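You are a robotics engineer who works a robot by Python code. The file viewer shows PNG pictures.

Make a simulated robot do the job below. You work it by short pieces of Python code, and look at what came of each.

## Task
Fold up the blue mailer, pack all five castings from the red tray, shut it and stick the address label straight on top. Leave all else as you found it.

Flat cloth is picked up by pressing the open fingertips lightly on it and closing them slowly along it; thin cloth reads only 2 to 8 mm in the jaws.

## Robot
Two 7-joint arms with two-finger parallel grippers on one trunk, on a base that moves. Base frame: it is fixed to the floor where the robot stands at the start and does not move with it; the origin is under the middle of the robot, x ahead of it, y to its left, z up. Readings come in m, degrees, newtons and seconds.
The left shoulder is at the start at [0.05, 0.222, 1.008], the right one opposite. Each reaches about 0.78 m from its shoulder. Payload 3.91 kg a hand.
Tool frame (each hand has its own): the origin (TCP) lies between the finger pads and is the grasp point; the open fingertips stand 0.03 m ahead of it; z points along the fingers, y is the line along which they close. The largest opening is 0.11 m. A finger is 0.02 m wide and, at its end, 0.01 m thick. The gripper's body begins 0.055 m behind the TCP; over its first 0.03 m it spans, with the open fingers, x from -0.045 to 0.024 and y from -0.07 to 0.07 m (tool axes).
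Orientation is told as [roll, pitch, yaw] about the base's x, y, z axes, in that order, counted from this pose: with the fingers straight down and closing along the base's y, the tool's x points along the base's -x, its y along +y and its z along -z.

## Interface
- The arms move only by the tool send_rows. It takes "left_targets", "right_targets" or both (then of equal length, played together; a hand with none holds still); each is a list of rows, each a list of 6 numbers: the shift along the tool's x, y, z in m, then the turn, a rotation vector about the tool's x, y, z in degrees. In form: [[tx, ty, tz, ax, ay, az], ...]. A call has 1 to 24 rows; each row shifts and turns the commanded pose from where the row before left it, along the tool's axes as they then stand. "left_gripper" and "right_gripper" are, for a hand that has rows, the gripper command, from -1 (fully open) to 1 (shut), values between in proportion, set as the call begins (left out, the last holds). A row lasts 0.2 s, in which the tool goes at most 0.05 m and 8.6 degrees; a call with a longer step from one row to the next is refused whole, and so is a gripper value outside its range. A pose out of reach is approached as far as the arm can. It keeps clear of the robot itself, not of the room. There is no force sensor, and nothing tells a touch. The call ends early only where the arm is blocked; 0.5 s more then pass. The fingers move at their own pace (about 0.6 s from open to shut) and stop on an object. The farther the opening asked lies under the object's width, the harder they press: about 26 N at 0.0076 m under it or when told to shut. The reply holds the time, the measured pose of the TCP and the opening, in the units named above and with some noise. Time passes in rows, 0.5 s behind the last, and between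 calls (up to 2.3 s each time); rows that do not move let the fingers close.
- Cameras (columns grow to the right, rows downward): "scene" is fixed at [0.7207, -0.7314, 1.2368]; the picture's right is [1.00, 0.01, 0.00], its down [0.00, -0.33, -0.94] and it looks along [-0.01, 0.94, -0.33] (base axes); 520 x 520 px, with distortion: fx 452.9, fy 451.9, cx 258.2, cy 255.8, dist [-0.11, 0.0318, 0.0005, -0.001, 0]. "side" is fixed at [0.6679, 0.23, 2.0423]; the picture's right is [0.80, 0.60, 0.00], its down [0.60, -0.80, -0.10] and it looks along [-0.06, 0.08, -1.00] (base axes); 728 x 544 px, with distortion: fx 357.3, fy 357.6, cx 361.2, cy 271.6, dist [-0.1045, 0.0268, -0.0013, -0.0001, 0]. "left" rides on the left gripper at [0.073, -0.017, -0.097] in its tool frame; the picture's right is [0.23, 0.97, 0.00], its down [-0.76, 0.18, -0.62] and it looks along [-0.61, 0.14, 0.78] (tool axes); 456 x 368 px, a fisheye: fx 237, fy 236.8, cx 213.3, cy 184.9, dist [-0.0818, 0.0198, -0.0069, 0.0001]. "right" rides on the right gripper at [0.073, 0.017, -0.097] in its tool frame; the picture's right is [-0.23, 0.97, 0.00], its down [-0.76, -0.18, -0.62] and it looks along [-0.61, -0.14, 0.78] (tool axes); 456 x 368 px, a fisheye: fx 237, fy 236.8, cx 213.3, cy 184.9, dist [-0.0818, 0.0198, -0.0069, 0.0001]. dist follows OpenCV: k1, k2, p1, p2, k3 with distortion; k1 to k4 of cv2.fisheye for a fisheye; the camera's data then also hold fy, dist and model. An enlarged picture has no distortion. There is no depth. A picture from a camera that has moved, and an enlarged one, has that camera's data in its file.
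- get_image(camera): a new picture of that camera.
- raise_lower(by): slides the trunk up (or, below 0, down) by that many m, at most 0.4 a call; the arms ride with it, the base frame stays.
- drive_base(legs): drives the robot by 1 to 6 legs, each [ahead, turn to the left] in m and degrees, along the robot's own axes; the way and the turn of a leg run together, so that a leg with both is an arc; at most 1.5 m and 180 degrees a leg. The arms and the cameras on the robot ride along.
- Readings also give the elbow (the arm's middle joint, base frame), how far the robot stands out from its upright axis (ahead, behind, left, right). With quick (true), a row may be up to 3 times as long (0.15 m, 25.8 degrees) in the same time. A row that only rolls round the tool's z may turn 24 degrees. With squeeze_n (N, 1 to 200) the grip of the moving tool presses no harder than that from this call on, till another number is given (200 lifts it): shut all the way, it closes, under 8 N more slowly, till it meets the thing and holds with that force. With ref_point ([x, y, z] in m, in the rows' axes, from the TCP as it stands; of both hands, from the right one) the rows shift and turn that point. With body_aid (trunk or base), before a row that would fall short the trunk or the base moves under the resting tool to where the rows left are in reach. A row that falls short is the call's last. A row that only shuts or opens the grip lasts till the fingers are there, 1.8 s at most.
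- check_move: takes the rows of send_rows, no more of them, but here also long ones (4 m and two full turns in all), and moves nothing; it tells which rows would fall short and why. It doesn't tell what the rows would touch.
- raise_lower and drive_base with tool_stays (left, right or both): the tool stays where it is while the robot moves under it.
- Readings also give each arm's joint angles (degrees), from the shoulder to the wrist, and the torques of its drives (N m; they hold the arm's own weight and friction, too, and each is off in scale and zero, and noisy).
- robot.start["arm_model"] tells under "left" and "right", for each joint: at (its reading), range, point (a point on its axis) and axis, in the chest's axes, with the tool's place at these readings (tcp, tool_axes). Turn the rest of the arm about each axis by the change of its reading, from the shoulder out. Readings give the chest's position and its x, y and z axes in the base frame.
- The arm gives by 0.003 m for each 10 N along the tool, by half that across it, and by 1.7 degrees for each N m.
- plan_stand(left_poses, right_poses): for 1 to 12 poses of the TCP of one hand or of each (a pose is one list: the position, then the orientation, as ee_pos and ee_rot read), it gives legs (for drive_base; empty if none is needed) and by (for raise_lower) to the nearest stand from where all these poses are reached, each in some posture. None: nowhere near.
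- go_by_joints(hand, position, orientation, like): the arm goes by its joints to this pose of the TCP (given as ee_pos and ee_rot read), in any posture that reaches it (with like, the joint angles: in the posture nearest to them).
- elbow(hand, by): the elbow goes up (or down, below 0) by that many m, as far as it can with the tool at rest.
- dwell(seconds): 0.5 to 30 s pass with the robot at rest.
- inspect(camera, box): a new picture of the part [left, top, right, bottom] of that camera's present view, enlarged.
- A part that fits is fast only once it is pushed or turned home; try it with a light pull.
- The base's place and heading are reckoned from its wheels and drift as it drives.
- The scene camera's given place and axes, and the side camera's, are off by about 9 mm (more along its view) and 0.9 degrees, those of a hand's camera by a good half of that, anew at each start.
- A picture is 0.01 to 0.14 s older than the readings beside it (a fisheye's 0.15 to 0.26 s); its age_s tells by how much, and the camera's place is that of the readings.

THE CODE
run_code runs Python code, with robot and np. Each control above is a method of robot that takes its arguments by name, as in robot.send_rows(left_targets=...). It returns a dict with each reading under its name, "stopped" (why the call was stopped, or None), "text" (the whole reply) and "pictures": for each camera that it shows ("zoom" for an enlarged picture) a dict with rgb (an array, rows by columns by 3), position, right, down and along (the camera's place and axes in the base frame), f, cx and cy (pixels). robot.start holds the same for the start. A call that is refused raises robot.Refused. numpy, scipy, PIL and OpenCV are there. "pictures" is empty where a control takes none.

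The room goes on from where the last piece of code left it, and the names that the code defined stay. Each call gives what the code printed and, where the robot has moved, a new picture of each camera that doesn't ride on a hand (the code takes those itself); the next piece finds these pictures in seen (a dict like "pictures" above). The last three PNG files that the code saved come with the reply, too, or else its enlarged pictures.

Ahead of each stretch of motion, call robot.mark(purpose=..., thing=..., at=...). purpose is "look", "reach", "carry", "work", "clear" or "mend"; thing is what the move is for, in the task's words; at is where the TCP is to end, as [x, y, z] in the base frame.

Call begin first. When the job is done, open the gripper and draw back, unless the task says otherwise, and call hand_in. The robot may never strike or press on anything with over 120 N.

Request:
begin()

```text
The code runs in /workdir/runs/start0.
clock: 0.0
left_ee_pos: [0.1934, 0.5412, 0.9764]
left_ee_rot: [0.0, -0.1, 0.0]
left_width: 0.11
left_joint angles: [120.9, 6.0, 78.1, 106.3, 58.3, 88.6, 64.8]
left_joint torques: [7.08, -2.87, -7.12, -4.78, 0.01, -0.12, 0.04]
left_elbow: [0.298, 0.272, 1.1613]
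right_ee_pos: [0.4008, -0.0372, 0.9819]
right_ee_rot: [-0.1, 0.0, 0.0]
right_width: 0.11
right_joint angles: [101.1, 18.6, -72.5, 93.8, -77.4, 109.9, -100.9]
right_joint torques: [12.18, -0.09, 5.36, -1.2, 0.01, -0.05, -0.03]
right_elbow: [0.3307, -0.2983, 1.0714]
trunk travel left (down, up): [-0.25, 0.232]
robot x, y, heading: [0.0012, 0.0007, 0.1]
stands out: [0.447, 0.293, 0.611, 0.363]
chest position: [0.0002, -0.0006, 1.0091]
chest axes: [[1.0, 0.0, 0.0], [0.0, 1.0, 0.0], [0.0, 0.0, 1.0]]
at 0 s; pictures: scene, side
```

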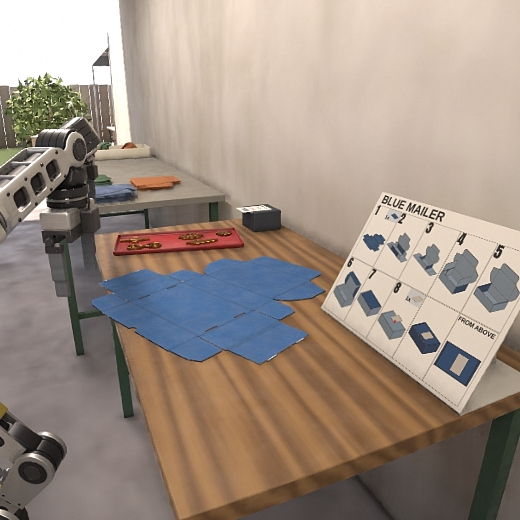

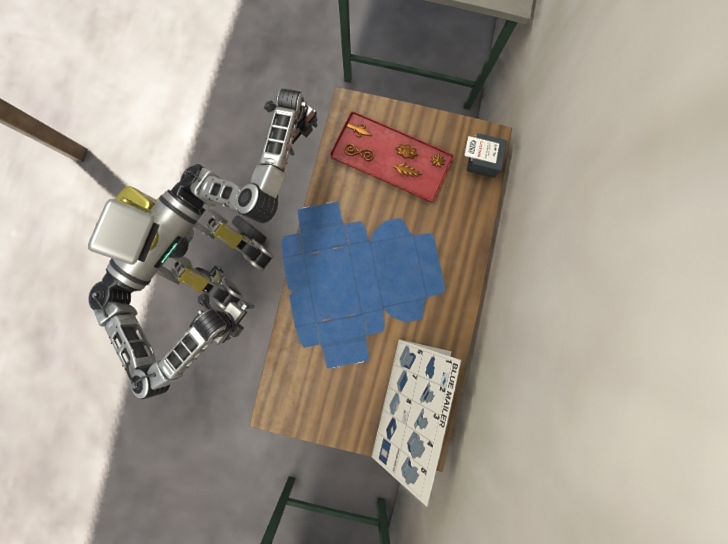

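```python
from PIL import Image
import cv2, json
def save(p,name): Image.fromarray(np.asarray(p['rgb']).astype(np.uint8)).save(name)
r=robot.inspect(camera='scene',box=[320,180,520,420]); save(r['pictures']['zoom'],'a.png')
print({k:(v if k!='rgb' else v.shape) for k,v in r['pictures']['zoom'].items()})
r=robot.inspect(camera='side',box=[270,190,460,380]); save(r['pictures']['zoom'],'b.png')
r=robot.inspect(camera='side',box=[350,330,480,510]); save(r['pictures']['zoom'],'c.png')
print(robot.start.keys())
print(robot.start['arm_model'])
print({k:(v if k!='rgb' else v.shape) for k,v in robot.start['pictures']['side'].items()})
```

```text
{'position': array([ 0.7207, -0.7314,  1.2368]), 'right': array([0.9999, 0.0113, 0.    ]), 'down': array([ 0.0037, -0.3306, -0.9438]), 'along': array([-0.0107,  0.9437, -0.3306]), 'f': 934.1, 'cx': -67.3, 'cy': 163.2, 'age_s': 0.108, 'rgb': (520, 520, 3)}
dict_keys(['stopped', 'text', 'clock', 'left_ee_pos', 'left_ee_rot', 'left_width', 'left_joint angles', 'left_joint torques', 'left_elbow', 'right_ee_pos', 'right_ee_rot', 'right_width', 'right_joint angles', 'right_joint torques', 'right_elbow', 'trunk travel left (down, up)', 'robot x, y, heading', 'stands out', 'chest position', 'chest axes', 'pictures', 'arm_model'])
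{'left': {'at': [120.9, 5.99, 78.12, 106.3, 58.33, 88.6, 64.82], 'range': [[-66.0, 170.0], [-23.0, 147.0], [-147.0, 147.0], [2.0, 144.0], [-164.0, 164.0], [-115.0, 115.0], [-172.0, 172.0]], 'point': [[0.05, 0.1578, 0.0], [0.05, 0.2222, 0.0], [0.1262, 0.2316, 0.0456], [0.3001, 0.2728, 0.1545], [0.2762, 0.3636, 0.1627], [0.1929, 0.5408, 0.158], [0.1929, 0.5408, 0.103]], 'axis': [[0.0, -1.0, 0.0], [-0.5135, 0.0, 0.8581], [-0.8534, -0.1044, -0.5107], [-0.4841, -0.2047, 0.8507], [0.4252, -0.9048, 0.0242], [-0.905, -0.4253, -0.0001], [-0.0001, -0.0002, 1.0]], 'slides': [False, False, False, False, False, False, False], 'tcp': [0.1929, 0.5409, -0.032], 'tool_axes': [[-1.0, 0.0002, -0.0001], [0.0002, 1.0, 0.0002], [0.0001, 0.0002, -1.0]]}, 'right': {'at': [101.12, 18.55, -72.48, 93.78, -77.36, 109.94, -100.9], 'range': [[-66.0, 170.0], [-23.0, 147.0], [-147.0, 147.0], [2.0, 144.0], [-164.0, 164.0], [-115.0, 115.0], [-172.0, 172.0]], 'point': [[0.05, -0.1578, 0.0], [0.05, -0.2222, 0.0], [0.133, -0.2506, 0.0163], [0.3316, -0.2989, 0.0615], [0.3669, -0.2189, 0.0971], [0.4017, -0.0382, 0.1639], [0.4017, -0.0382, 0.1089]], 'axis': [[0.0, -1.0, 0.0], [0.1929, 0.0, -0.9812], [0.9302, -0.3182, 0.1829], [-0.278, -0.2854, 0.9172], [0.1777, 0.9231, 0.3411], [-0.982, 0.1891, -0.0001], [0.0001, 0.0001, -1.0]], 'slides': [False, False, False, False, False, False, False], 'tcp': [0.4017, -0.0382, -0.0261], 'tool_axes': [[-1.0, 0.0, -0.0001], [0.0, 1.0, 0.0001], [0.0001, 0.0001, -1.0]]}}
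{'position': array([0.6679, 0.23  , 2.0423]), 'right': array([0.8004, 0.5995, 0.    ]), 'down': array([ 0.5966, -0.7966, -0.0972]), 'along': array([-0.0583,  0.0778, -0.9953]), 'f': 357.3, 'cx': 361.2, 'cy': 271.6, 'fy': 357.6, 'dist': array([-1.045e-01,  2.680e-02, -1.300e-03, -1.000e-04,  0.000e+00]), 'model': 'radial', 'age_s': 0.101, 'rgb': (544, 728, 3)}
at 0 s; pictures: a.png, b.png, c.png
```

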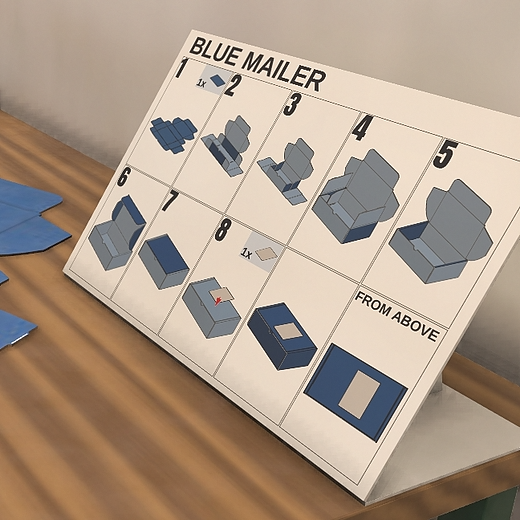

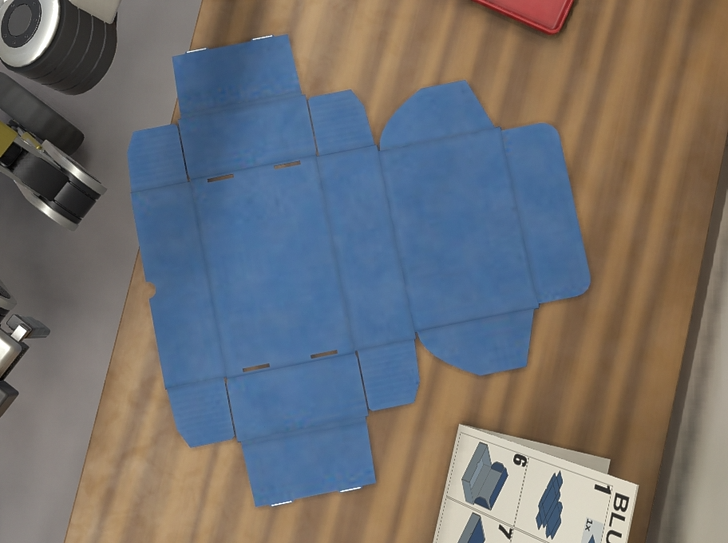

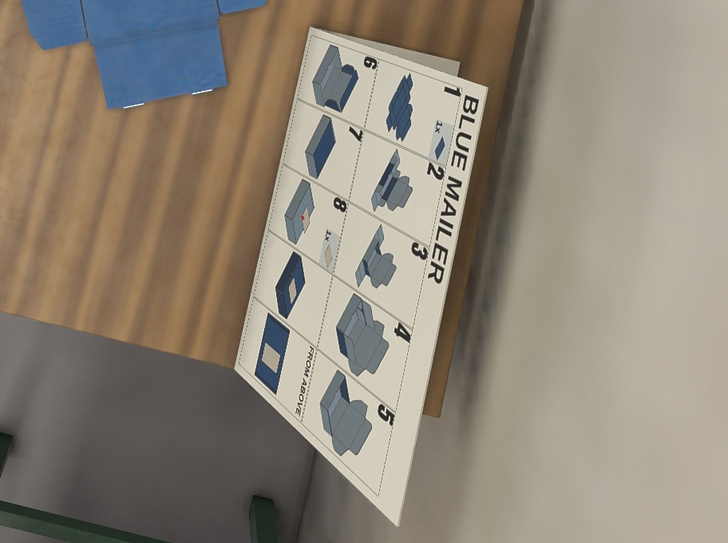

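```python
def zoom(cam,box,name=None):
    r=robot.inspect(camera=cam,box=box); p=r['pictures']['zoom']
    if name: save(p,name)
    return p
zoom('scene',[355,200,445,290],'a.png')
zoom('scene',[430,225,520,315],'b.png')
zoom('scene',[328,260,418,350],'c.png')
```

```text
at 0 s; pictures: a.png, b.png, c.png
```

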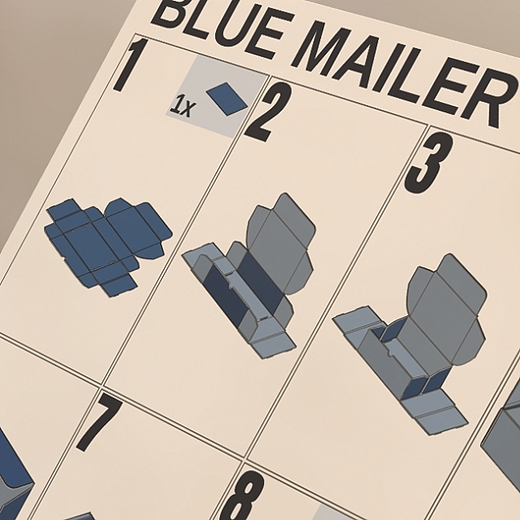

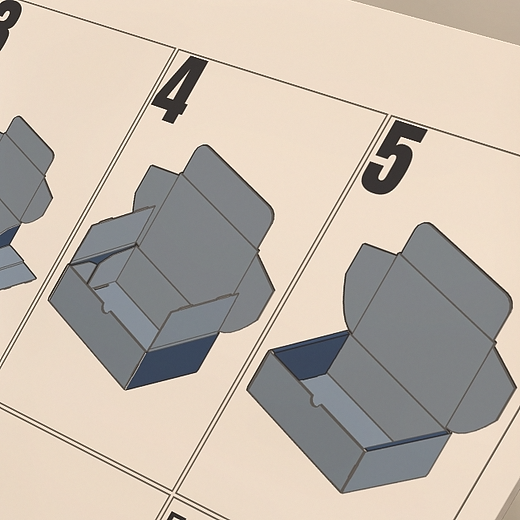

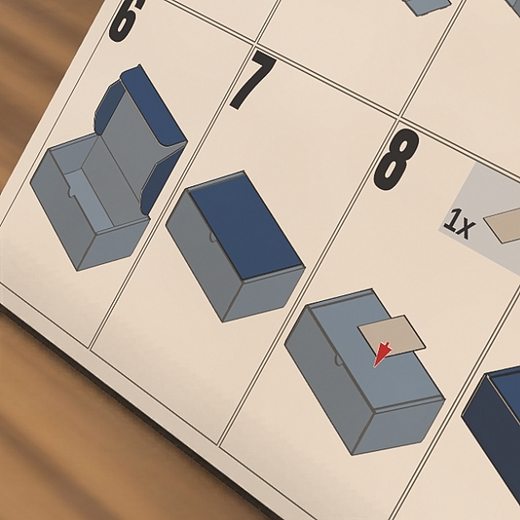

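```python
zoom('scene',[400,305,490,395],'a.png')
zoom('side',[320,100,460,210],'b.png')
zoom('side',[440,115,530,195],'c.png')
```

```text
at 0 s; pictures: a.png, b.png, c.png
```

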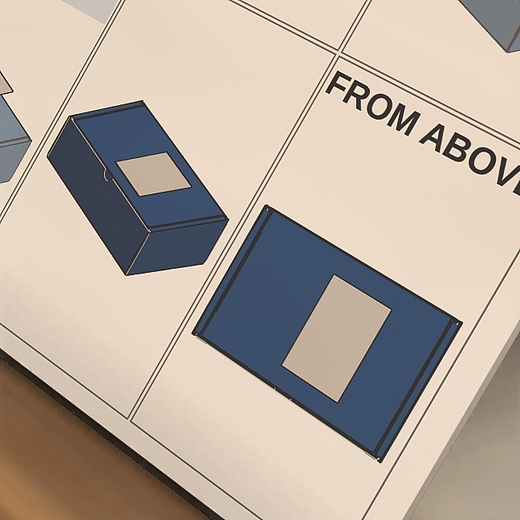

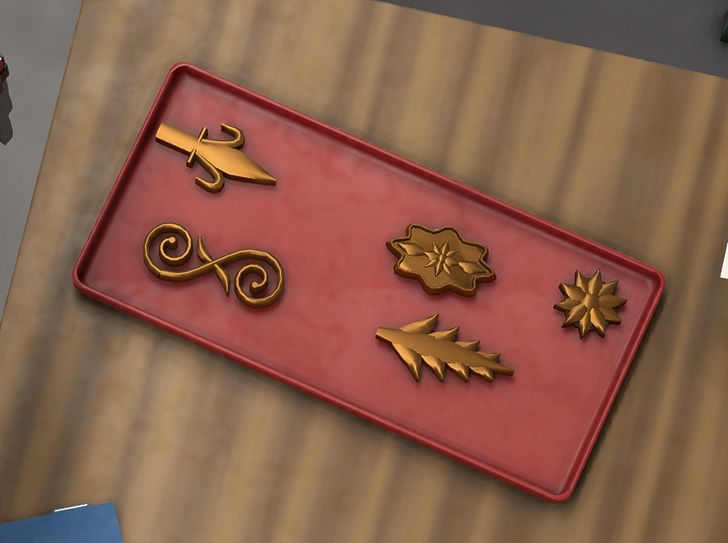

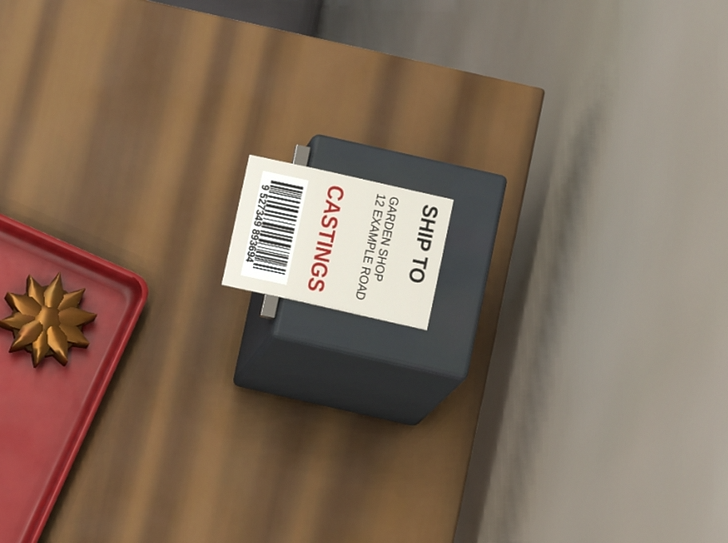

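```python
Z={}
Z['sc_blank']=zoom('scene',[80,190,340,450],'a.png')
Z['sc_lab']=zoom('scene',[215,175,305,265],'b.png')
Z['sc_tray']=zoom('scene',[105,170,255,320],'c.png')
for k,p in Z.items(): print(k,{k:(v if k!='rgb' else v.shape) for k,v in p.items()})
```

```text
sc_blank {'position': array([ 0.7207, -0.7314,  1.2368]), 'right': array([0.9999, 0.0113, 0.    ]), 'down': array([ 0.0037, -0.3306, -0.9438]), 'along': array([-0.0107,  0.9437, -0.3306]), 'f': 876.3, 'cx': 357.2, 'cy': 130.0, 'age_s': 0.108, 'rgb': (520, 520, 3)}
sc_lab {'position': array([ 0.7207, -0.7314,  1.2368]), 'right': array([0.9999, 0.0113, 0.    ]), 'down': array([ 0.0037, -0.3306, -0.9438]), 'along': array([-0.0107,  0.9437, -0.3306]), 'f': 2599.2, 'cx': 249.5, 'cy': 466.9, 'age_s': 0.108, 'rgb': (520, 520, 3)}
sc_tray {'position': array([ 0.7207, -0.7314,  1.2368]), 'right': array([0.9999, 0.0113, 0.    ]), 'down': array([ 0.0037, -0.3306, -0.9438]), 'along': array([-0.0107,  0.9437, -0.3306]), 'f': 1542.7, 'cx': 530.3, 'cy': 297.8, 'age_s': 0.108, 'rgb': (520, 520, 3)}
at 0 s; pictures: a.png, b.png, c.png
```

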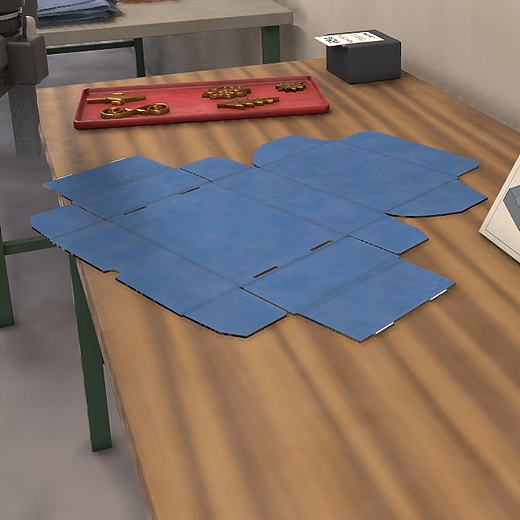

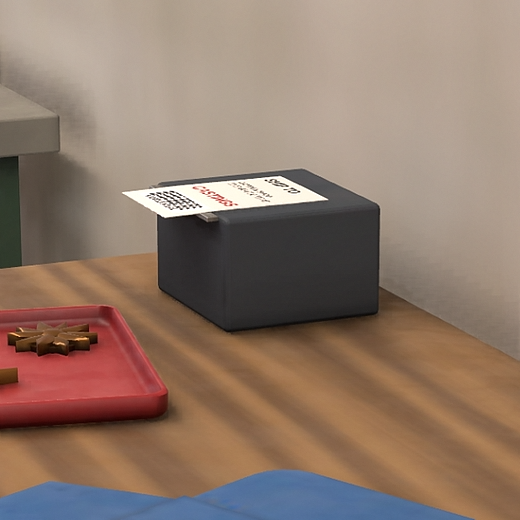

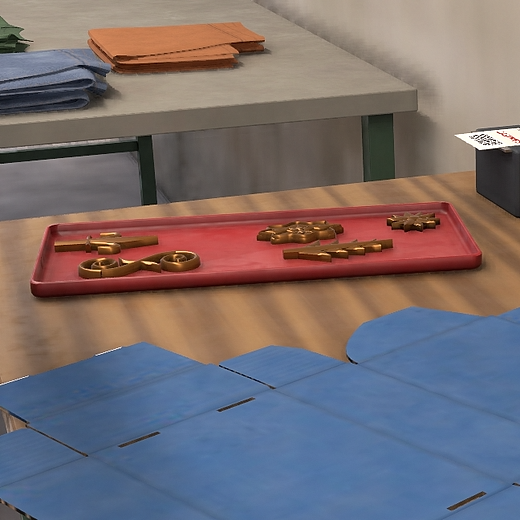

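```python
Z['sd_blank']=zoom('side',[270,190,460,380])
Z['sd1']=zoom('side',[275,195,395,285],'a.png')
Z['sd2']=zoom('side',[275,285,395,375],'b.png')
Z['sd3']=zoom('side',[335,210,475,330],'c.png')
def ray(p,u,v):
    if 'dist' in p and p.get('dist') is not None:
        K=np.array([[p['f'],0,p['cx']],[0,p.get('fy',p['f']),p['cy']],[0,0,1.]])
        pt=np.array([[[u,v]]],float)
        if p.get('model')=='radial': x,y=cv2.undistortPoints(pt,K,np.array(p['dist']))[0,0]
        else: x,y=cv2.fisheye.undistortPoints(pt,K,np.array(p['dist'])[:4].reshape(4,1))[0,0]
    else:
        x=(u-p['cx'])/p['f']; y=(v-p['cy'])/p['f']
    d=np.array(p['along'])+x*np.array(p['right'])+y*np.array(p['down'])
    return np.array(p['position'],float),d/np.linalg.norm(d)
def onz(p,u,v,z):
    o,d=ray(p,u,v); return o+d*(z-o[2])/d[2]
def tri(*obs):
    A=np.zeros((3,3));b=np.zeros(3);L=[]
    for p,u,v in obs:
        o,d=ray(p,u,v);M=np.eye(3)-np.outer(d,d);A+=M;b+=M@o;L.append((o,M))
    X=np.linalg.solve(A,b)
    return X,max(np.linalg.norm(M@(X-o)) for o,M in L)
def proj(p,X):
    X=np.atleast_2d(np.array(X,float))-np.array(p['position'])
    c=np.stack([X@np.array(p['right']),X@np.array(p['down']),X@np.array(p['along'])],1)
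    if 'dist' in p and p.get('dist') is not None:
        K=np.array([[p['f'],0,p['cx']],[0,p.get('fy',p['f']),p['cy']],[0,0,1.]])
        if p.get('model')=='radial': return cv2.projectPoints(c,np.zeros(3),np.zeros(3),K,np.array(p['dist']))[0][:,0]
        return cv2.fisheye.projectPoints(c[None],np.zeros(3),np.zeros(3),K,np.array(p['dist'])[:4].reshape(4,1))[0][0]
    return np.stack([p['f']*c[:,0]/c[:,2]+p['cx'],p['f']*c[:,1]/c[:,2]+p['cy']],1)
np.set_printoptions(precision=4,suppress=True,linewidth=160)
pairs={'Rinner_front':((255,507),(360,341)),'Rinner_back':((376,485),(455,283)),'Linner_front':((173,57),(43,185)),'Linner_back':((288,35),(138,155)),
'slotRf':((256,368),(265,272.5)),'slotRb':((324,354.5),(321,246)),'slotLf':((220,179),(134,210.5)),'slotLb':((287,165),(189,190.5)),'notch':((156,290),(117,272)),'lidflapR':((527,367),(487,198))}
for k,(a,b) in pairs.items(): print(k,*tri((Z['sd_blank'],*a),(Z['sc_blank'],*b)))
```

```text
Rinner_front [ 0.7083 -0.0161  0.7748] 0.006941708990319851
Rinner_back [0.8101 0.0944 0.7753] 0.00515414906998687
Linner_front [0.2738 0.3729 0.7688] 0.003372711185526745
Linner_back [0.3762 0.485  0.7703] 0.003935337016419152
slotRf [0.6046 0.1201 0.7731] 0.005604703668144051
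slotRb [0.6626 0.1843 0.773 ] 0.005600692537473112
slotLf [0.4212 0.2828 0.7723] 0.004160159203787474
slotLb [0.4787 0.3483 0.772 ] 0.00416017604564788
notch [0.4428 0.1223 0.7718] 0.004269668803961402
lidflapR [0.8743 0.3237 0.773 ] 0.0043787669190559425
at 0 s; pictures: a.png, b.png, c.png
```

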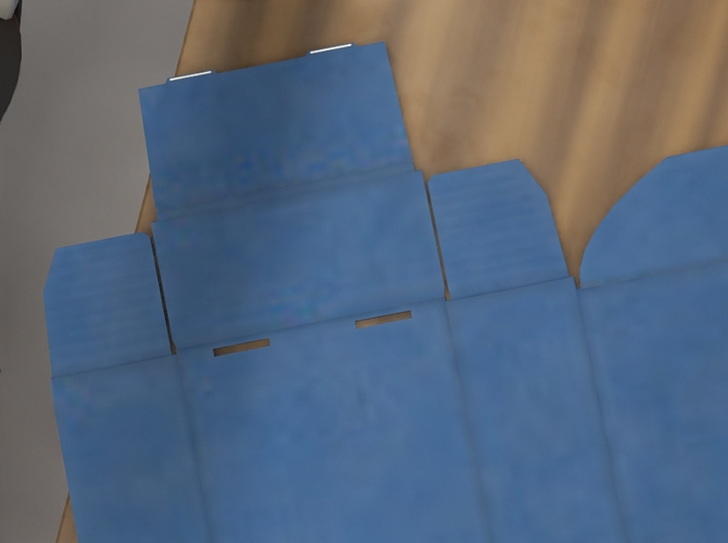

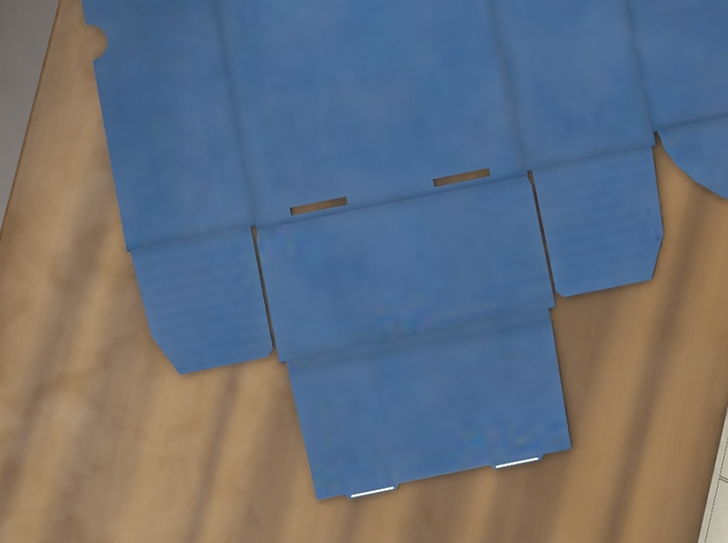

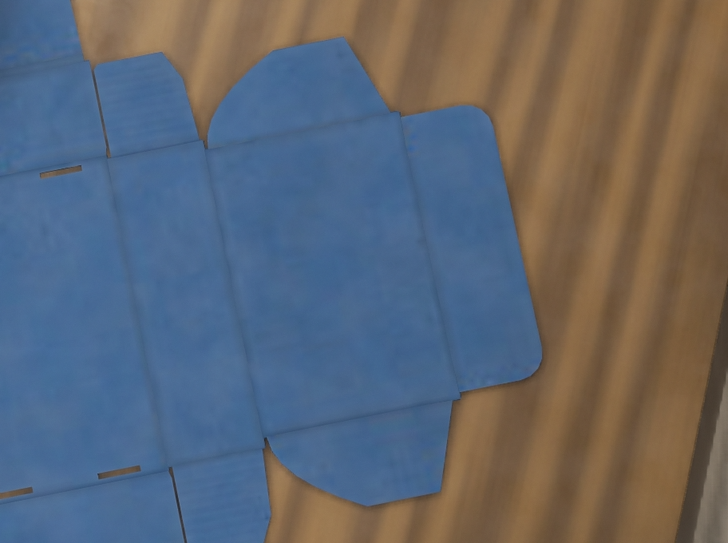

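```python
zt=0.772
P={}
for k,(im,u,v) in dict(
 baseLF=('sd1',175,354),baseLB=('sd1',446,299),baseRF=('sd2',254,226),baseRB=('sd2',529,170),
 frontL=('sd1',52,378),frontR=('sd2',128,251),backL=('sd1',574,280),backR=('sd2',654,143),
 Louter_f=('sd1',152,223),Louter_b=('sd1',422,171),Linner_f=('sd1',139,89),Linner_b=('sd1',385,42),
 Router_f=('sd2',279,361),Router_b=('sd2',554,307),Rinner_f=('sd2',317,498),Rinner_b=('sd2',571,448),
 earLF1=('sd1',57,248),earLF2=('sd1',146,233),earLF3=('sd1',44,290),earLB1=('sd1',429,178),earLB2=('sd1',520,159),earLB3=('sd1',546,194),
 earRF1=('sd2',180,374),earRF2=('sd2',270,356),earRF3=('sd2',151,342),earRB1=('sd2',560,296),earRB2=('sd2',652,279),earRB3=('sd2',663,236),
 slotLF1=('sd1',213,352),slotLF2=('sd1',269,343),slotLB1=('sd1',356,324),slotLB2=('sd1',411,315),
 slotRF1=('sd2',291,211),slotRF2=('sd2',346,201),slotRB1=('sd2',434,183),slotRB2=('sd2',490,173),
 tabR1=('sd2',351,497),tabR2=('sd2',394,489),tabR3=('sd2',496,467),tabR4=('sd2',539,459),
 lidL0=('sd3',207,149),lidL1=('sd3',399,112),lidR0=('sd3',266,438),lidR1=('sd3',459,399),
 flL1=('sd3',274,50),flL2=('sd3',344,37),flL3=('sd3',389,111),flR1=('sd3',368,506),flR2=('sd3',440,492),flR3=('sd3',452,401),
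 tuckL=('sd3',495,125),tuckR=('sd3',542,355),tuckL0=('sd3',401,117),tuckR0=('sd3',459,393),notch=('sd2',107,43)).items():
    P[k]=onz(Z[im],u,v,zt)
C=(P['baseLF']+P['baseLB']+P['baseRF']+P['baseRB'])/4
ey=(P['Linner_f']+P['Linner_b']-P['Rinner_f']-P['Rinner_b']); ey/=np.linalg.norm(ey)
ex=np.array([ey[1],-ey[0],0])
print(C,ex,np.degrees(np.arctan2(ex[1],ex[0])))
for k,v in P.items(): print(k,v[:2],np.round([(v-C)@ex*1000,(v-C)@ey*1000],1))
S=robot.start['pictures']['side']
for k,(u,v) in dict(TFL=(337,88),TBL=(512,127),TFR=(251,426),TBR=(447,471),sheet1=(399,340),sheet2=(372,457)).items():
    w=onz(S,u,v,zt);print(k,w,np.round([(w-C)@ex*1000,(w-C)@ey*1000],1))
```

```text
[0.5366 0.2341 0.772 ] [0.6685 0.7437 0.    ] 48.04824096750979
baseLF [0.3873 0.2562] [-83.4 125.8]
baseLB [0.4974 0.3804] [ 82.6 127. ]
baseRF [0.5753 0.0876] [ -83.  -126.7]
baseRB [0.6864 0.2121] [  83.8 -126.1]
frontL [0.3371 0.2005] [-158.4  125.9]
frontR [0.5244 0.0311] [-159.1 -126.6]
backL [0.5522 0.4359] [160.5 123.4]
backR [0.7365 0.2697] [ 160.1 -124.9]
Louter_f [0.3273 0.3111] [-82.7 207.2]
Louter_b [0.4385 0.4344] [ 83.4 206.8]
Linner_f [0.2702 0.3717] [-75.7 290.1]
Linner_b [0.3722 0.4847] [ 76.5 289.8]
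Router_f [0.6353 0.0338] [ -83.  -207.3]
Router_b [0.7465 0.1565] [  82.6 -208. ]
Rinner_f [ 0.7014 -0.0157] [ -75.6 -289.5]
Rinner_b [0.8036 0.0968] [  76.4 -290.3]
earLF1 [0.2908 0.2646] [-141.7  203.2]
earLF2 [0.3281 0.304 ] [-87.4 201.8]
earLF3 [0.3003 0.2397] [-153.8  179.5]
earLB1 [0.4445 0.4335] [ 86.7 201.8]
earLB2 [0.4816 0.4759] [143.  202.6]
earLB3 [0.5071 0.468 ] [154.3 178.3]
earRF1 [ 0.5931 -0.0072] [-141.7 -203.4]
earRF2 [0.6293 0.0329] [ -87.7 -203.4]
earRF3 [ 0.568  -0.0028] [-155.2 -181.7]
earRB1 [0.7455 0.1638] [  87.4 -202.4]
earRB2 [0.7833 0.2044] [ 142.8 -203.3]
earRB3 [0.7735 0.2287] [ 154.3 -179.8]
slotLF1 [0.4048 0.2708] [-60.8 122.6]
slotLF2 [0.4284 0.2953] [-26.8 121.4]
slotLB1 [0.4633 0.3359] [ 26.6 122.6]
slotLB2 [0.4864 0.36  ] [ 60.1 121.5]
slotRF1 [0.5876 0.1078] [ -59.8 -122.3]
slotRF2 [0.6102 0.1321] [ -26.6 -122.9]
slotRB1 [0.6457 0.172 ] [  26.8 -122.6]
slotRB2 [0.6688 0.1968] [  60.6 -123.3]
tabR1 [ 0.717  -0.0033] [ -55.9 -292.9]
tabR2 [0.7345 0.0155] [ -30.3 -293.2]
tabR3 [0.7748 0.0616] [  30.9 -292.5]
tabR4 [0.7923 0.0804] [  56.6 -292.9]
lidL0 [0.5579 0.4335] [162.5 117.5]
lidL1 [0.664  0.5507] [320.6 117. ]
lidR0 [0.7338 0.2756] [ 162.6 -118.9]
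lidR1 [0.8381 0.3922] [ 319.1 -118.5]
flL1 [0.5528 0.5313] [231.8 186.6]
flL2 [0.5919 0.574 ] [289.7 186.1]
flL3 [0.657  0.5466] [312.9 119.3]
flR1 [0.8299 0.2809] [ 230.9 -186.8]
flR2 [0.8689 0.3238] [ 288.9 -187.2]
flR3 [0.8346 0.3876] [ 313.3 -119. ]
tuckL [0.7323 0.5886] [394.4  91.5]
tuckR [0.8705 0.4602] [391.3 -97.2]
tuckL0 [0.6677 0.5484] [321.4 112.6]
tuckR0 [0.8353 0.3961] [ 320.1 -113.9]
notch [0.4386 0.121 ] [-149.7   -2.7]
TFL [0.0918 0.8432 0.772 ] [155.6 738. ]
TBL [0.7237 1.1249 0.772 ] [787.6 456.4]
TFR [ 0.6104 -0.342   0.772 ] [-379.1 -440.1]
TBR [ 1.2576 -0.0539  0.772 ] [ 267.8 -728.7]
sheet1 [0.8453 0.2154 0.772 ] [ 192.4 -242.1]
sheet2 [ 1.0142 -0.1693  0.772 ] [  19.2 -624.9]
at 0 s; pictures: none, as the robot has not moved
```

```python
zoom('scene',[0,170,140,310],'a.png')
L0=robot.get_image(camera='left')['pictures']['left'];save(L0,'b.png')
R0=robot.get_image(camera='right')['pictures']['right'];save(R0,'c.png')
print({k:(v if k!='rgb' else v.shape) for k,v in R0.items()})
```

```text
{'position': array([ 0.3284, -0.0198,  1.0785]), 'right': array([ 0.228 ,  0.9736, -0.0003]), 'down': array([ 0.7611, -0.1781,  0.6237]), 'along': array([ 0.6072, -0.1425, -0.7817]), 'f': 237.0, 'cx': 213.3, 'cy': 184.9, 'fy': 236.8, 'dist': array([-0.0818,  0.0198, -0.0069,  0.0001]), 'model': 'fisheye', 'age_s': 0.223, 'rgb': (368, 456, 3)}
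at 0 s; pictures: a.png, b.png, c.png
```

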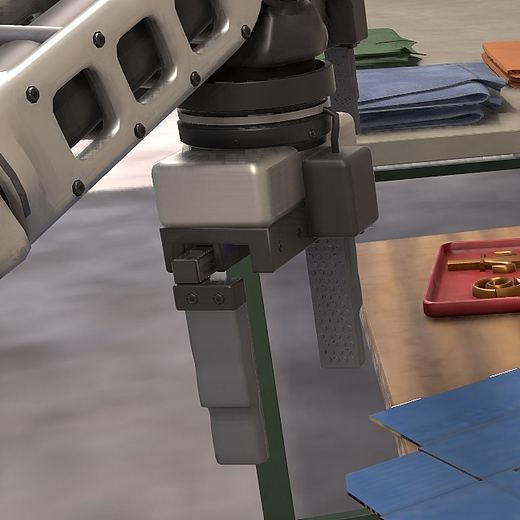

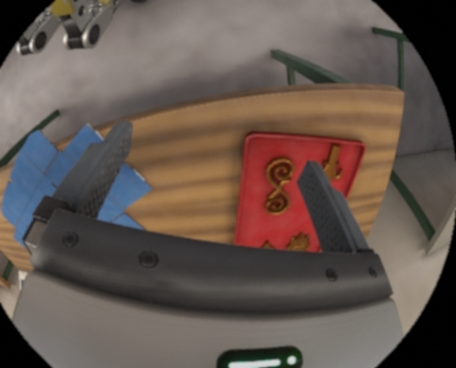

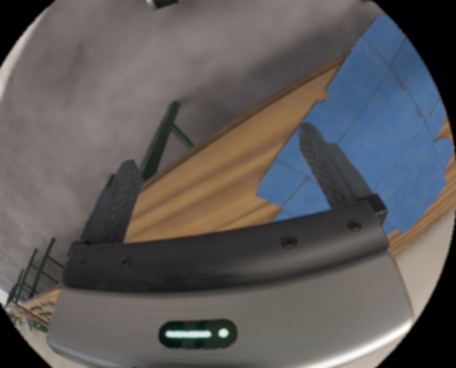

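```python
Z['e1']=zoom('scene',[180,295,270,385],'a.png')
Z['e2']=zoom('scene',[250,260,340,350],'b.png')
Z['e3']=zoom('scene',[85,265,175,355],'c.png')
```

```text
at 0 s; pictures: a.png, b.png, c.png
```

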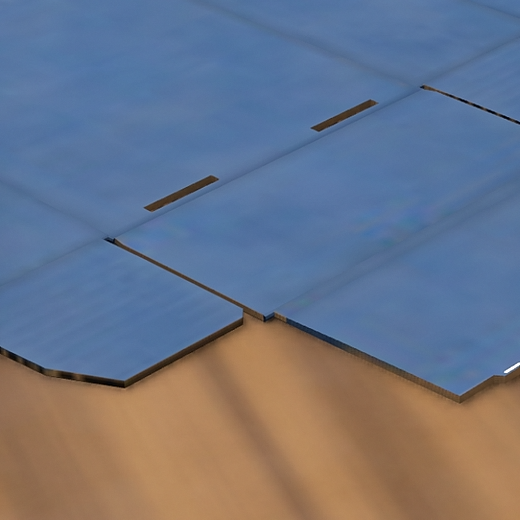

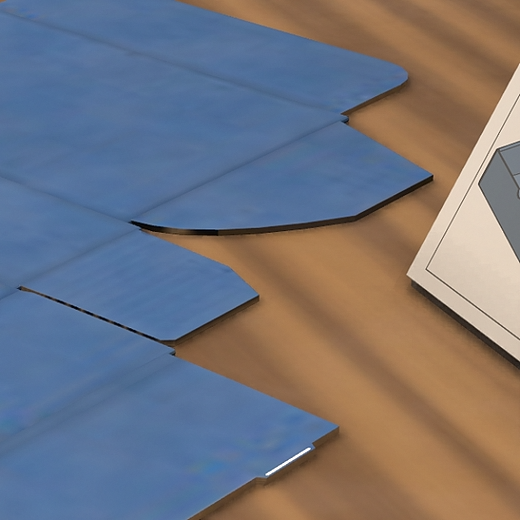

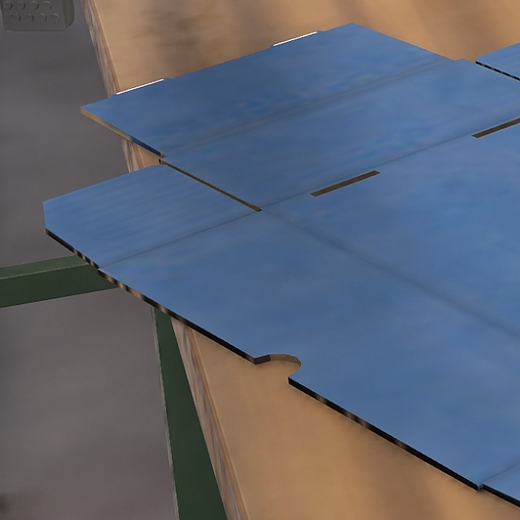

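```python
Z['rob']=zoom('side',[70,130,330,400],'a.png')
zoom('scene',[0,280,240,520],'b.png')
Z['sd_tray']=zoom('side',[320,100,460,210])
Z['sd_lab']=zoom('side',[440,115,530,195])
n_=np.array([0.9161,0.4009,0]);t_=np.array([-0.4009,0.9161,0])
def tf(w): return np.array([w@n_,w@t_,w[2]])
for k,(u,v) in dict(c1=(178,62),c2=(667,273),c3=(563,502),c4=(72,283),spear=(215,158),scroll=(213,265),plaque=(441,260),leaf=(440,352),star=(590,303)).items():
    w=onz(Z['sd_tray'],u,v,0.78);print(k,w,tf(w))
for k,a,b in [('l1',(249,154),(121,192)),('l2',(222,286),(165,218)),('l3',(427,330),(328,199)),('l4',(454,199),(280,176))]:
    X,e=tri((Z['sd_lab'],*a),(Z['sc_lab'],*b));print(k,X,e,tf(X))
```

```text
c1 [0.2001 0.7958 0.78  ] [0.5023 0.6489 0.78  ]
c2 [0.6075 0.8858 0.78  ] [0.9117 0.5679 0.78  ]
c3 [0.6492 0.6895 0.78  ] [0.8712 0.3714 0.78  ]
c4 [0.2427 0.6025 0.78  ] [0.4639 0.4546 0.78  ]
spear [0.2707 0.7501 0.78  ] [0.5487 0.5787 0.78  ]
scroll [0.3216 0.6797 0.78  ] [0.5671 0.4937 0.78  ]
plaque [0.4609 0.7891 0.78  ] [0.7386 0.5381 0.78  ]
leaf [0.5038 0.7289 0.78  ] [0.7538 0.4658 0.78  ]
star [0.5737 0.8303 0.78  ] [0.8585 0.5307 0.78  ]
l1 [0.6147 0.9459 0.841 ] 0.0021940421274311115 [0.9423 0.6201 0.841 ]
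l2 [0.6466 0.8748 0.841 ] 0.0023068873850918816 [0.9431 0.5422 0.841 ]
l3 [0.751  0.921  0.8425] 0.0020435262669446876 [1.0572 0.5427 0.8425]
l4 [0.72   0.9924 0.8413] 0.0017934043306998815 [1.0574 0.6204 0.8413]
at 0 s; pictures: a.png, b.png
```

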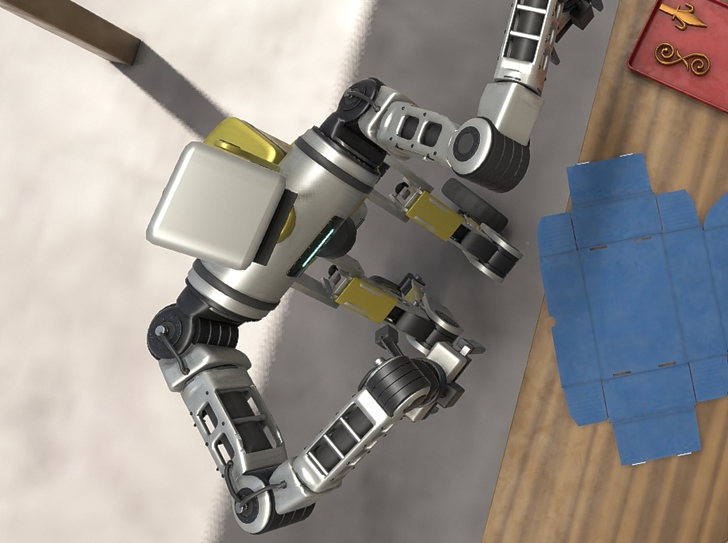

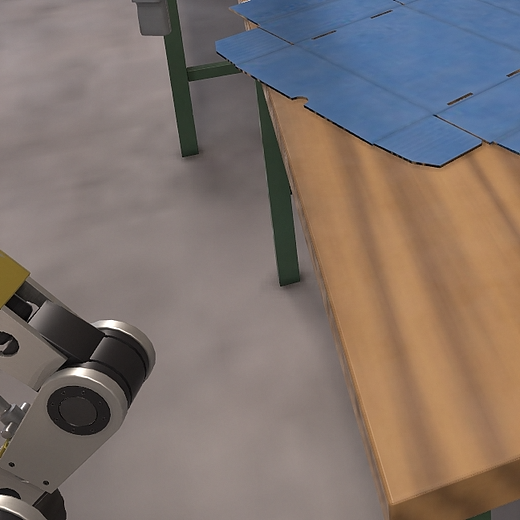

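```python
Z['f1']=zoom('scene',[30,220,115,305],'a.png')
Z['f2']=zoom('right',[280,110,400,220],'b.png')
Z['f3']=zoom('right',[60,145,180,255],'c.png')
for k in ['f1','f2','f3']: print({k:(v if k!='rgb' else v.shape) for k,v in Z[k].items()})
```

```text
{'position': array([ 0.7207, -0.7314,  1.2368]), 'right': array([0.9999, 0.0113, 0.    ]), 'down': array([ 0.0037, -0.3306, -0.9438]), 'along': array([-0.0107,  0.9437, -0.3306]), 'f': 2622.1, 'cx': 1357.4, 'cy': 220.2, 'age_s': 0.108, 'rgb': (520, 520, 3)}
{'position': array([ 0.3284, -0.0198,  1.0785]), 'right': array([ 0.228 ,  0.9736, -0.0003]), 'down': array([ 0.7611, -0.1781,  0.6237]), 'along': array([ 0.6072, -0.1425, -0.7817]), 'f': 519.8, 'cx': -152.1, 'cy': 295.8, 'age_s': 0.223, 'rgb': (456, 456, 3)}
{'position': array([ 0.3284, -0.0198,  1.0785]), 'right': array([ 0.228 ,  0.9736, -0.0003]), 'down': array([ 0.7611, -0.1781,  0.6237]), 'along': array([ 0.6072, -0.1425, -0.7817]), 'f': 660.9, 'cx': 549.6, 'cy': 171.1, 'age_s': 0.223, 'rgb': (456, 456, 3)}
at 0 s; pictures: a.png, b.png, c.png
```

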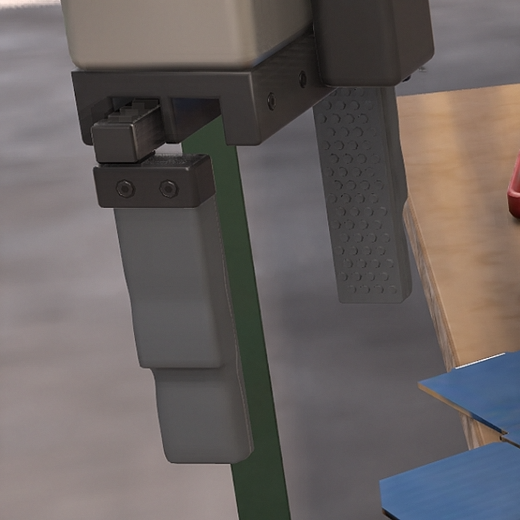

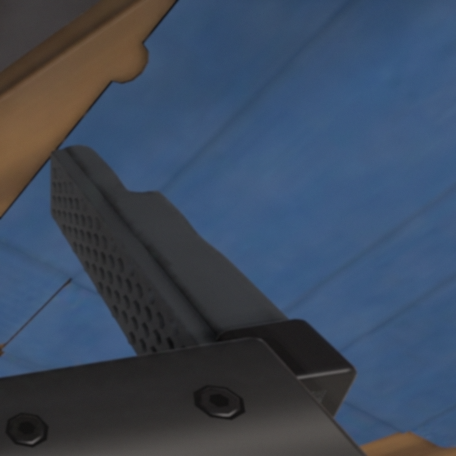

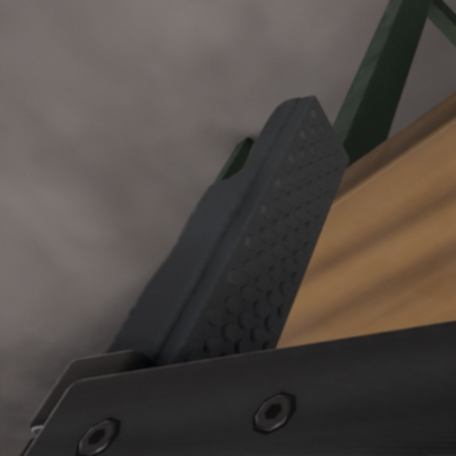

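```python
from scipy.spatial.transform import Rotation as Rot, Slerp
from scipy.optimize import least_squares
from PIL import ImageDraw
R0m=np.diag([-1.,1,-1])
def rpy2R(r): return Rot.from_euler('xyz',r,degrees=True).as_matrix()@R0m
def R2rpy(R): return Rot.from_matrix(R@R0m.T).as_euler('xyz',degrees=True)
def RV(ax,deg): return Rot.from_rotvec(np.array(ax,float)/np.linalg.norm(ax)*np.radians(deg)).as_matrix()
def pose(r,h): return np.array(r[h+'_ee_pos'],float),rpy2R(r[h+'_ee_rot'])
AM=robot.start['arm_model']
def fk(h,q):
    m=AM[h];R=np.eye(3);t=np.zeros(3);pts=[]
    for i in range(7):
        a=np.array(m['axis'][i]);p=np.array(m['point'][i]);pts.append(R@p+t)
        Ri=RV(a,q[i]-m['at'][i]); t=R@(p-Ri@p)+t; R=R@Ri
    return R@np.array(m['tcp'])+t,R@np.array(m['tool_axes']).T,np.array(pts)
def box_edges(lo,hi):
    c=np.array([[x,y,z] for x in (lo[0],hi[0]) for y in (lo[1],hi[1]) for z in (lo[2],hi[2])])
    E=[(i,j) for i in range(8) for j in range(i+1,8) if bin(i^j).count('1')==1]
    return c,E
def draw_lines(p,segs,name,col=(255,255,0),scale=2):
    im=Image.fromarray(np.asarray(p['rgb']).astype(np.uint8)).resize((p['rgb'].shape[1]*scale,p['rgb'].shape[0]*scale),Image.BICUBIC);d=ImageDraw.Draw(im)
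    for a,b in segs:
        q=(proj(p,np.linspace(a,b,6))+0.5)*scale-0.5
        d.line([tuple(x) for x in q],fill=col,width=1)
    im.save(name)
def finger_segs(pos,R,w):
    segs=[]
    for s in (1,-1):
        c,E=box_edges([-.01,s*w/2,0.0],[.01,s*(w/2+.01),.03]); c=c@R.T+pos
        segs+=[(c[i],c[j]) for i,j in E]
    return segs
st=robot.get_image(camera='scene'); print(st['text'])
pR,RR=pose(robot.start,'right')
for k,nm in zip(['f1','f2','f3'],'abc'): draw_lines(Z[k],finger_segs(pR,RR,.11),nm+'.png')
for h in ('left','right'):
    print(fk(h,[0,0,0,0,0,0,0]))
```

```text
taken
(array([ 0.05  ,  0.2223, -0.7756]), array([[-1.    ,  0.0001,  0.0001],
       [ 0.0001,  1.    ,  0.    ],
       [-0.0001,  0.    , -1.    ]]), array([[ 0.05  ,  0.1578,  0.    ],
       [ 0.05  ,  0.2222,  0.    ],
       [ 0.05  ,  0.2223, -0.0893],
       [ 0.07  ,  0.2223, -0.2976],
       [ 0.05  ,  0.2223, -0.3897],
       [ 0.05  ,  0.2223, -0.5856],
       [ 0.05  ,  0.2223, -0.6406]]))
(array([ 0.0499, -0.2223, -0.7756]), array([[-1.    ,  0.0001,  0.0001],
       [ 0.0001,  1.    , -0.0001],
       [-0.0001, -0.0001, -1.    ]]), array([[ 0.05  , -0.1578,  0.    ],
       [ 0.05  , -0.2222,  0.    ],
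       [ 0.05  , -0.2222, -0.0892],
       [ 0.0699, -0.2223, -0.2976],
       [ 0.0499, -0.2223, -0.3899],
       [ 0.0499, -0.2223, -0.5856],
       [ 0.0499, -0.2223, -0.6406]]))
at 0 s; pictures: a.png, b.png, c.png
```

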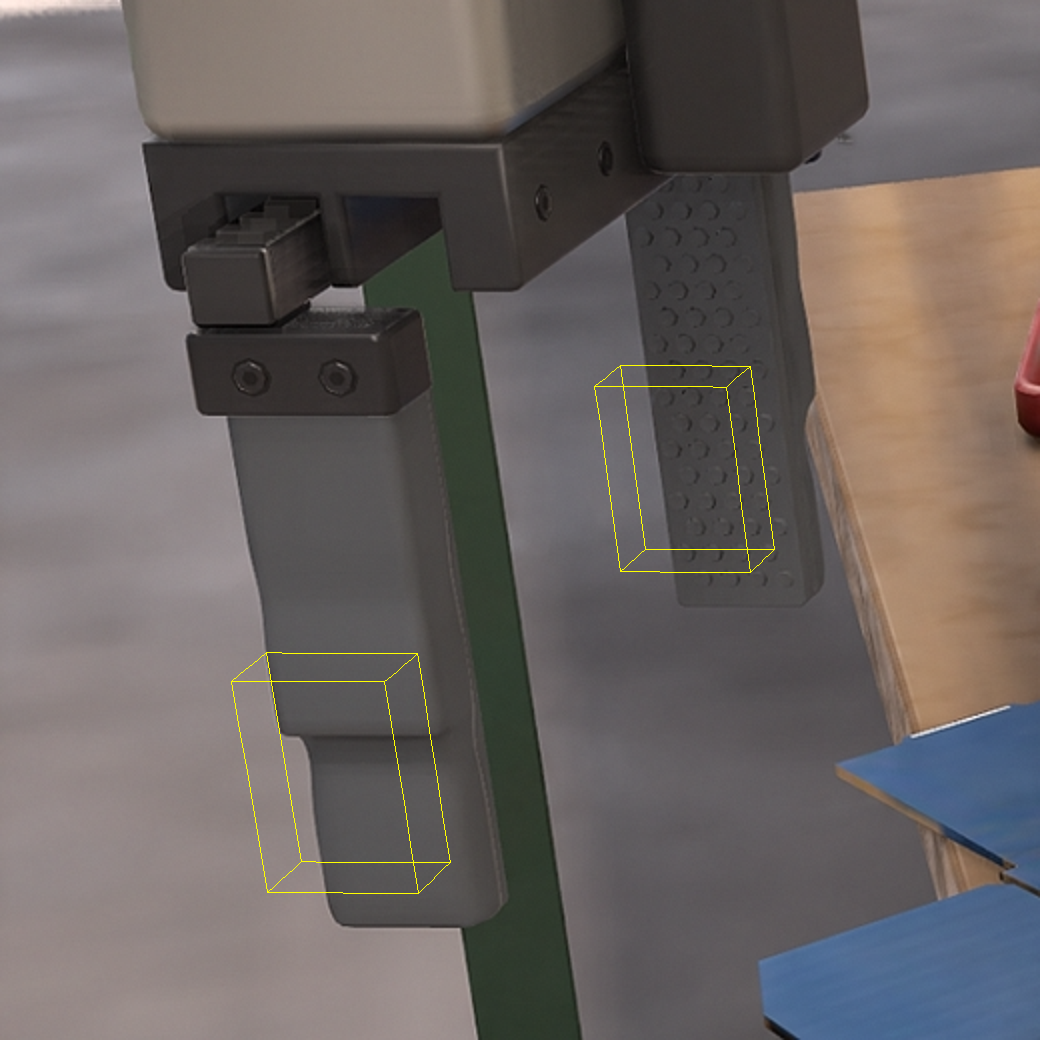

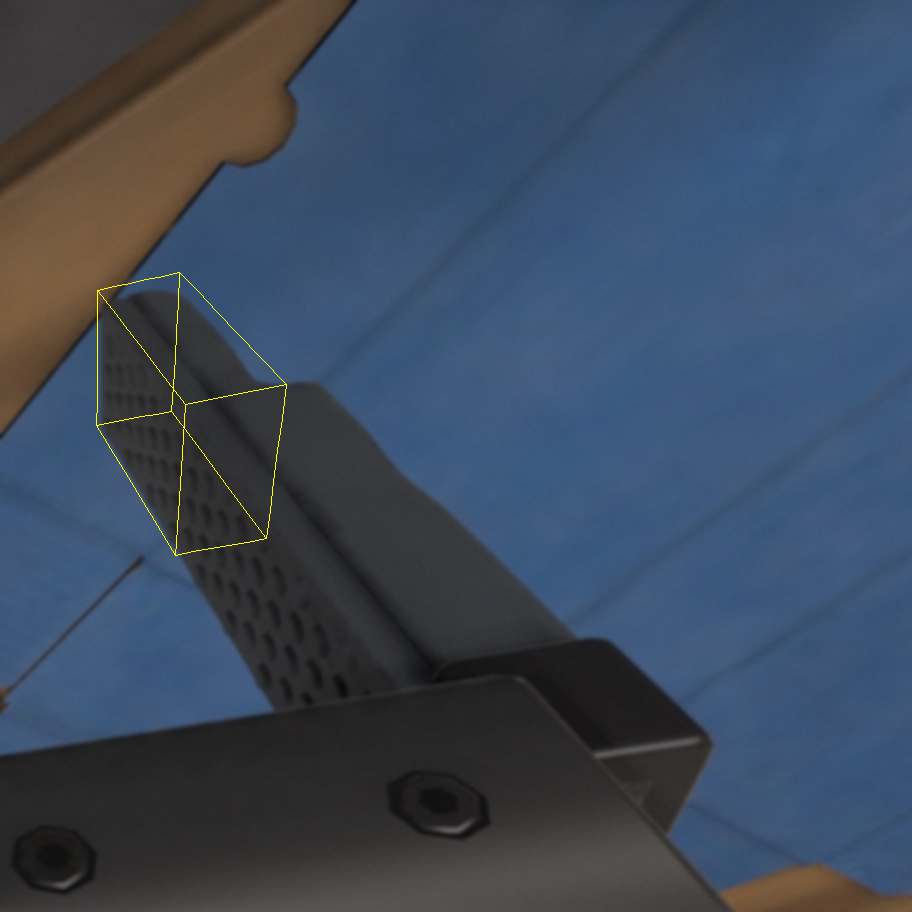

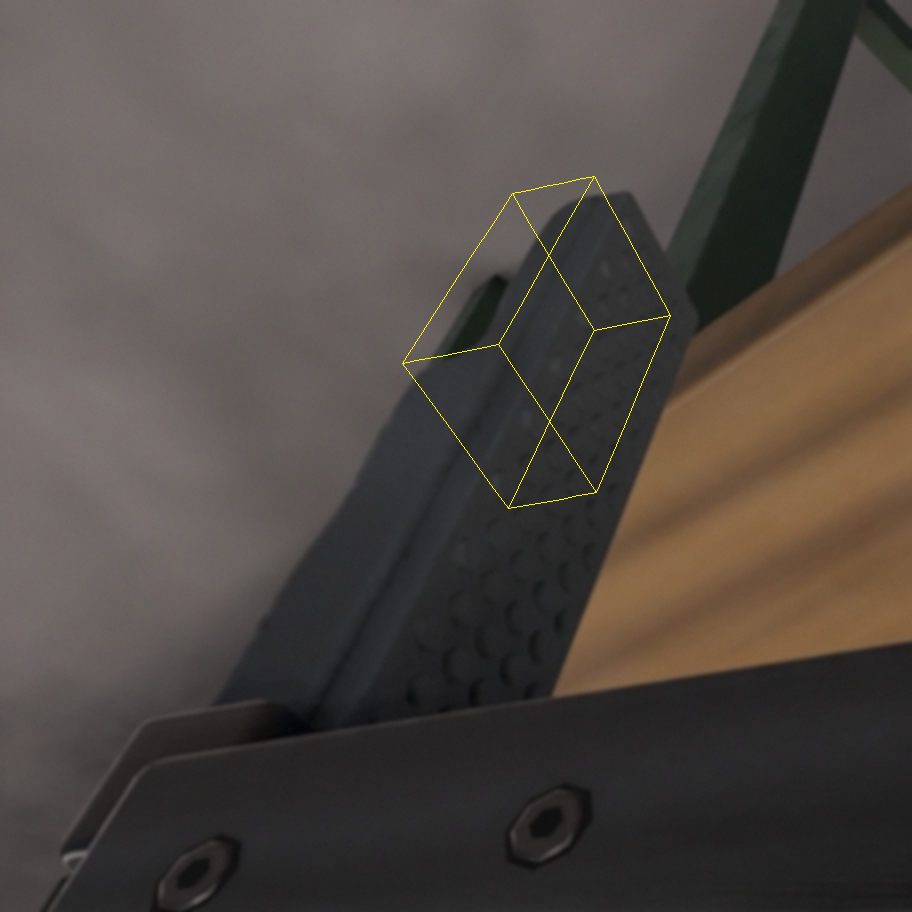

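```python
rs=[robot.dwell(seconds=0.5) for i in range(6)]
for k in ['left_ee_pos','left_ee_rot','right_ee_pos','right_ee_rot','right_joint angles','right_joint torques','left_joint torques','robot x, y, heading','chest position','right_width']:
    a=np.array([r[k] for r in rs]); print(k,a.mean(0),a.std(0,ddof=1))
print(rs[-1]['right_joint angles'],rs[-1]['text'])
Z['f4']=zoom('left',[60,105,180,215],'a.png')
Z['f5']=zoom('left',[275,145,395,255],'b.png')
last=rs[-1]
```

```text
left_ee_pos [0.1934 0.5412 0.9764] [0. 0. 0.]
left_ee_rot [ 0.  -0.1  0. ] [0. 0. 0.]
right_ee_pos [ 0.4008 -0.0372  0.9819] [0.     0.0001 0.    ]
right_ee_rot [-0.1  0.   0. ] [0. 0. 0.]
right_joint angles [ 101.1   18.6  -72.5   93.8  -77.4  109.9 -100.9] [0. 0. 0. 0. 0. 0. 0.]
right_joint torques [12.285  -0.1283  5.5067 -1.0367  0.0167 -0.0433 -0.03  ] [0.0589 0.0933 0.0971 0.1193 0.0103 0.0121 0.0228]
left_joint torques [ 7.1283 -2.81   -7.1417 -4.7617  0.0033 -0.1233  0.0367] [0.036  0.0322 0.0354 0.0331 0.0052 0.0103 0.0082]
robot x, y, heading [0.0012 0.0007 0.1   ] [0. 0. 0.]
chest position [ 0.0002 -0.0006  1.0091] [0. 0. 0.]
right_width 0.11 0.0
[101.1, 18.6, -72.5, 93.8, -77.4, 109.9, -100.9] clock: 3.1
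left_ee_pos: [0.1934, 0.5412, 0.9764]
left_ee_rot: [0.0, -0.1, 0.0]
left_width: 0.11
left_joint angles: [120.9, 6.0, 78.1, 106.3, 58.3, 88.6, 64.8]
left_joint torques: [7.12, -2.83, -7.19, -4.8, 0.0, -0.14, 0.03]
left_elbow: [0.2995, 0.2718, 1.1614]
right_ee_pos: [0.4008, -0.0372, 0.9819]
right_ee_rot: [-0.1, 0.0, 0.0]
right_width: 0.11
right_joint angles: [101.1, 18.6, -72.5, 93.8, -77.4, 109.9, -100.9]
right_joint torques: [12.29, -0.22, 5.41, -1.21, 0.03, -0.03, -0.03]
right_elbow: [0.3307, -0.2983, 1.0714]
trunk travel left (down, up): [-0.25, 0.232]
robot x, y, heading: [0.0012, 0.0007, 0.1]
stands out: [0.447, 0.293, 0.611, 0.363]
chest position: [0.0002, -0.0006, 1.0091]
chest axes: [[1.0, 0.0, 0.0], [0.0, 1.0, 0.0], [0.0, 0.0, 1.0]]
at 3 s; pictures: scene, side, a.png, b.png
```

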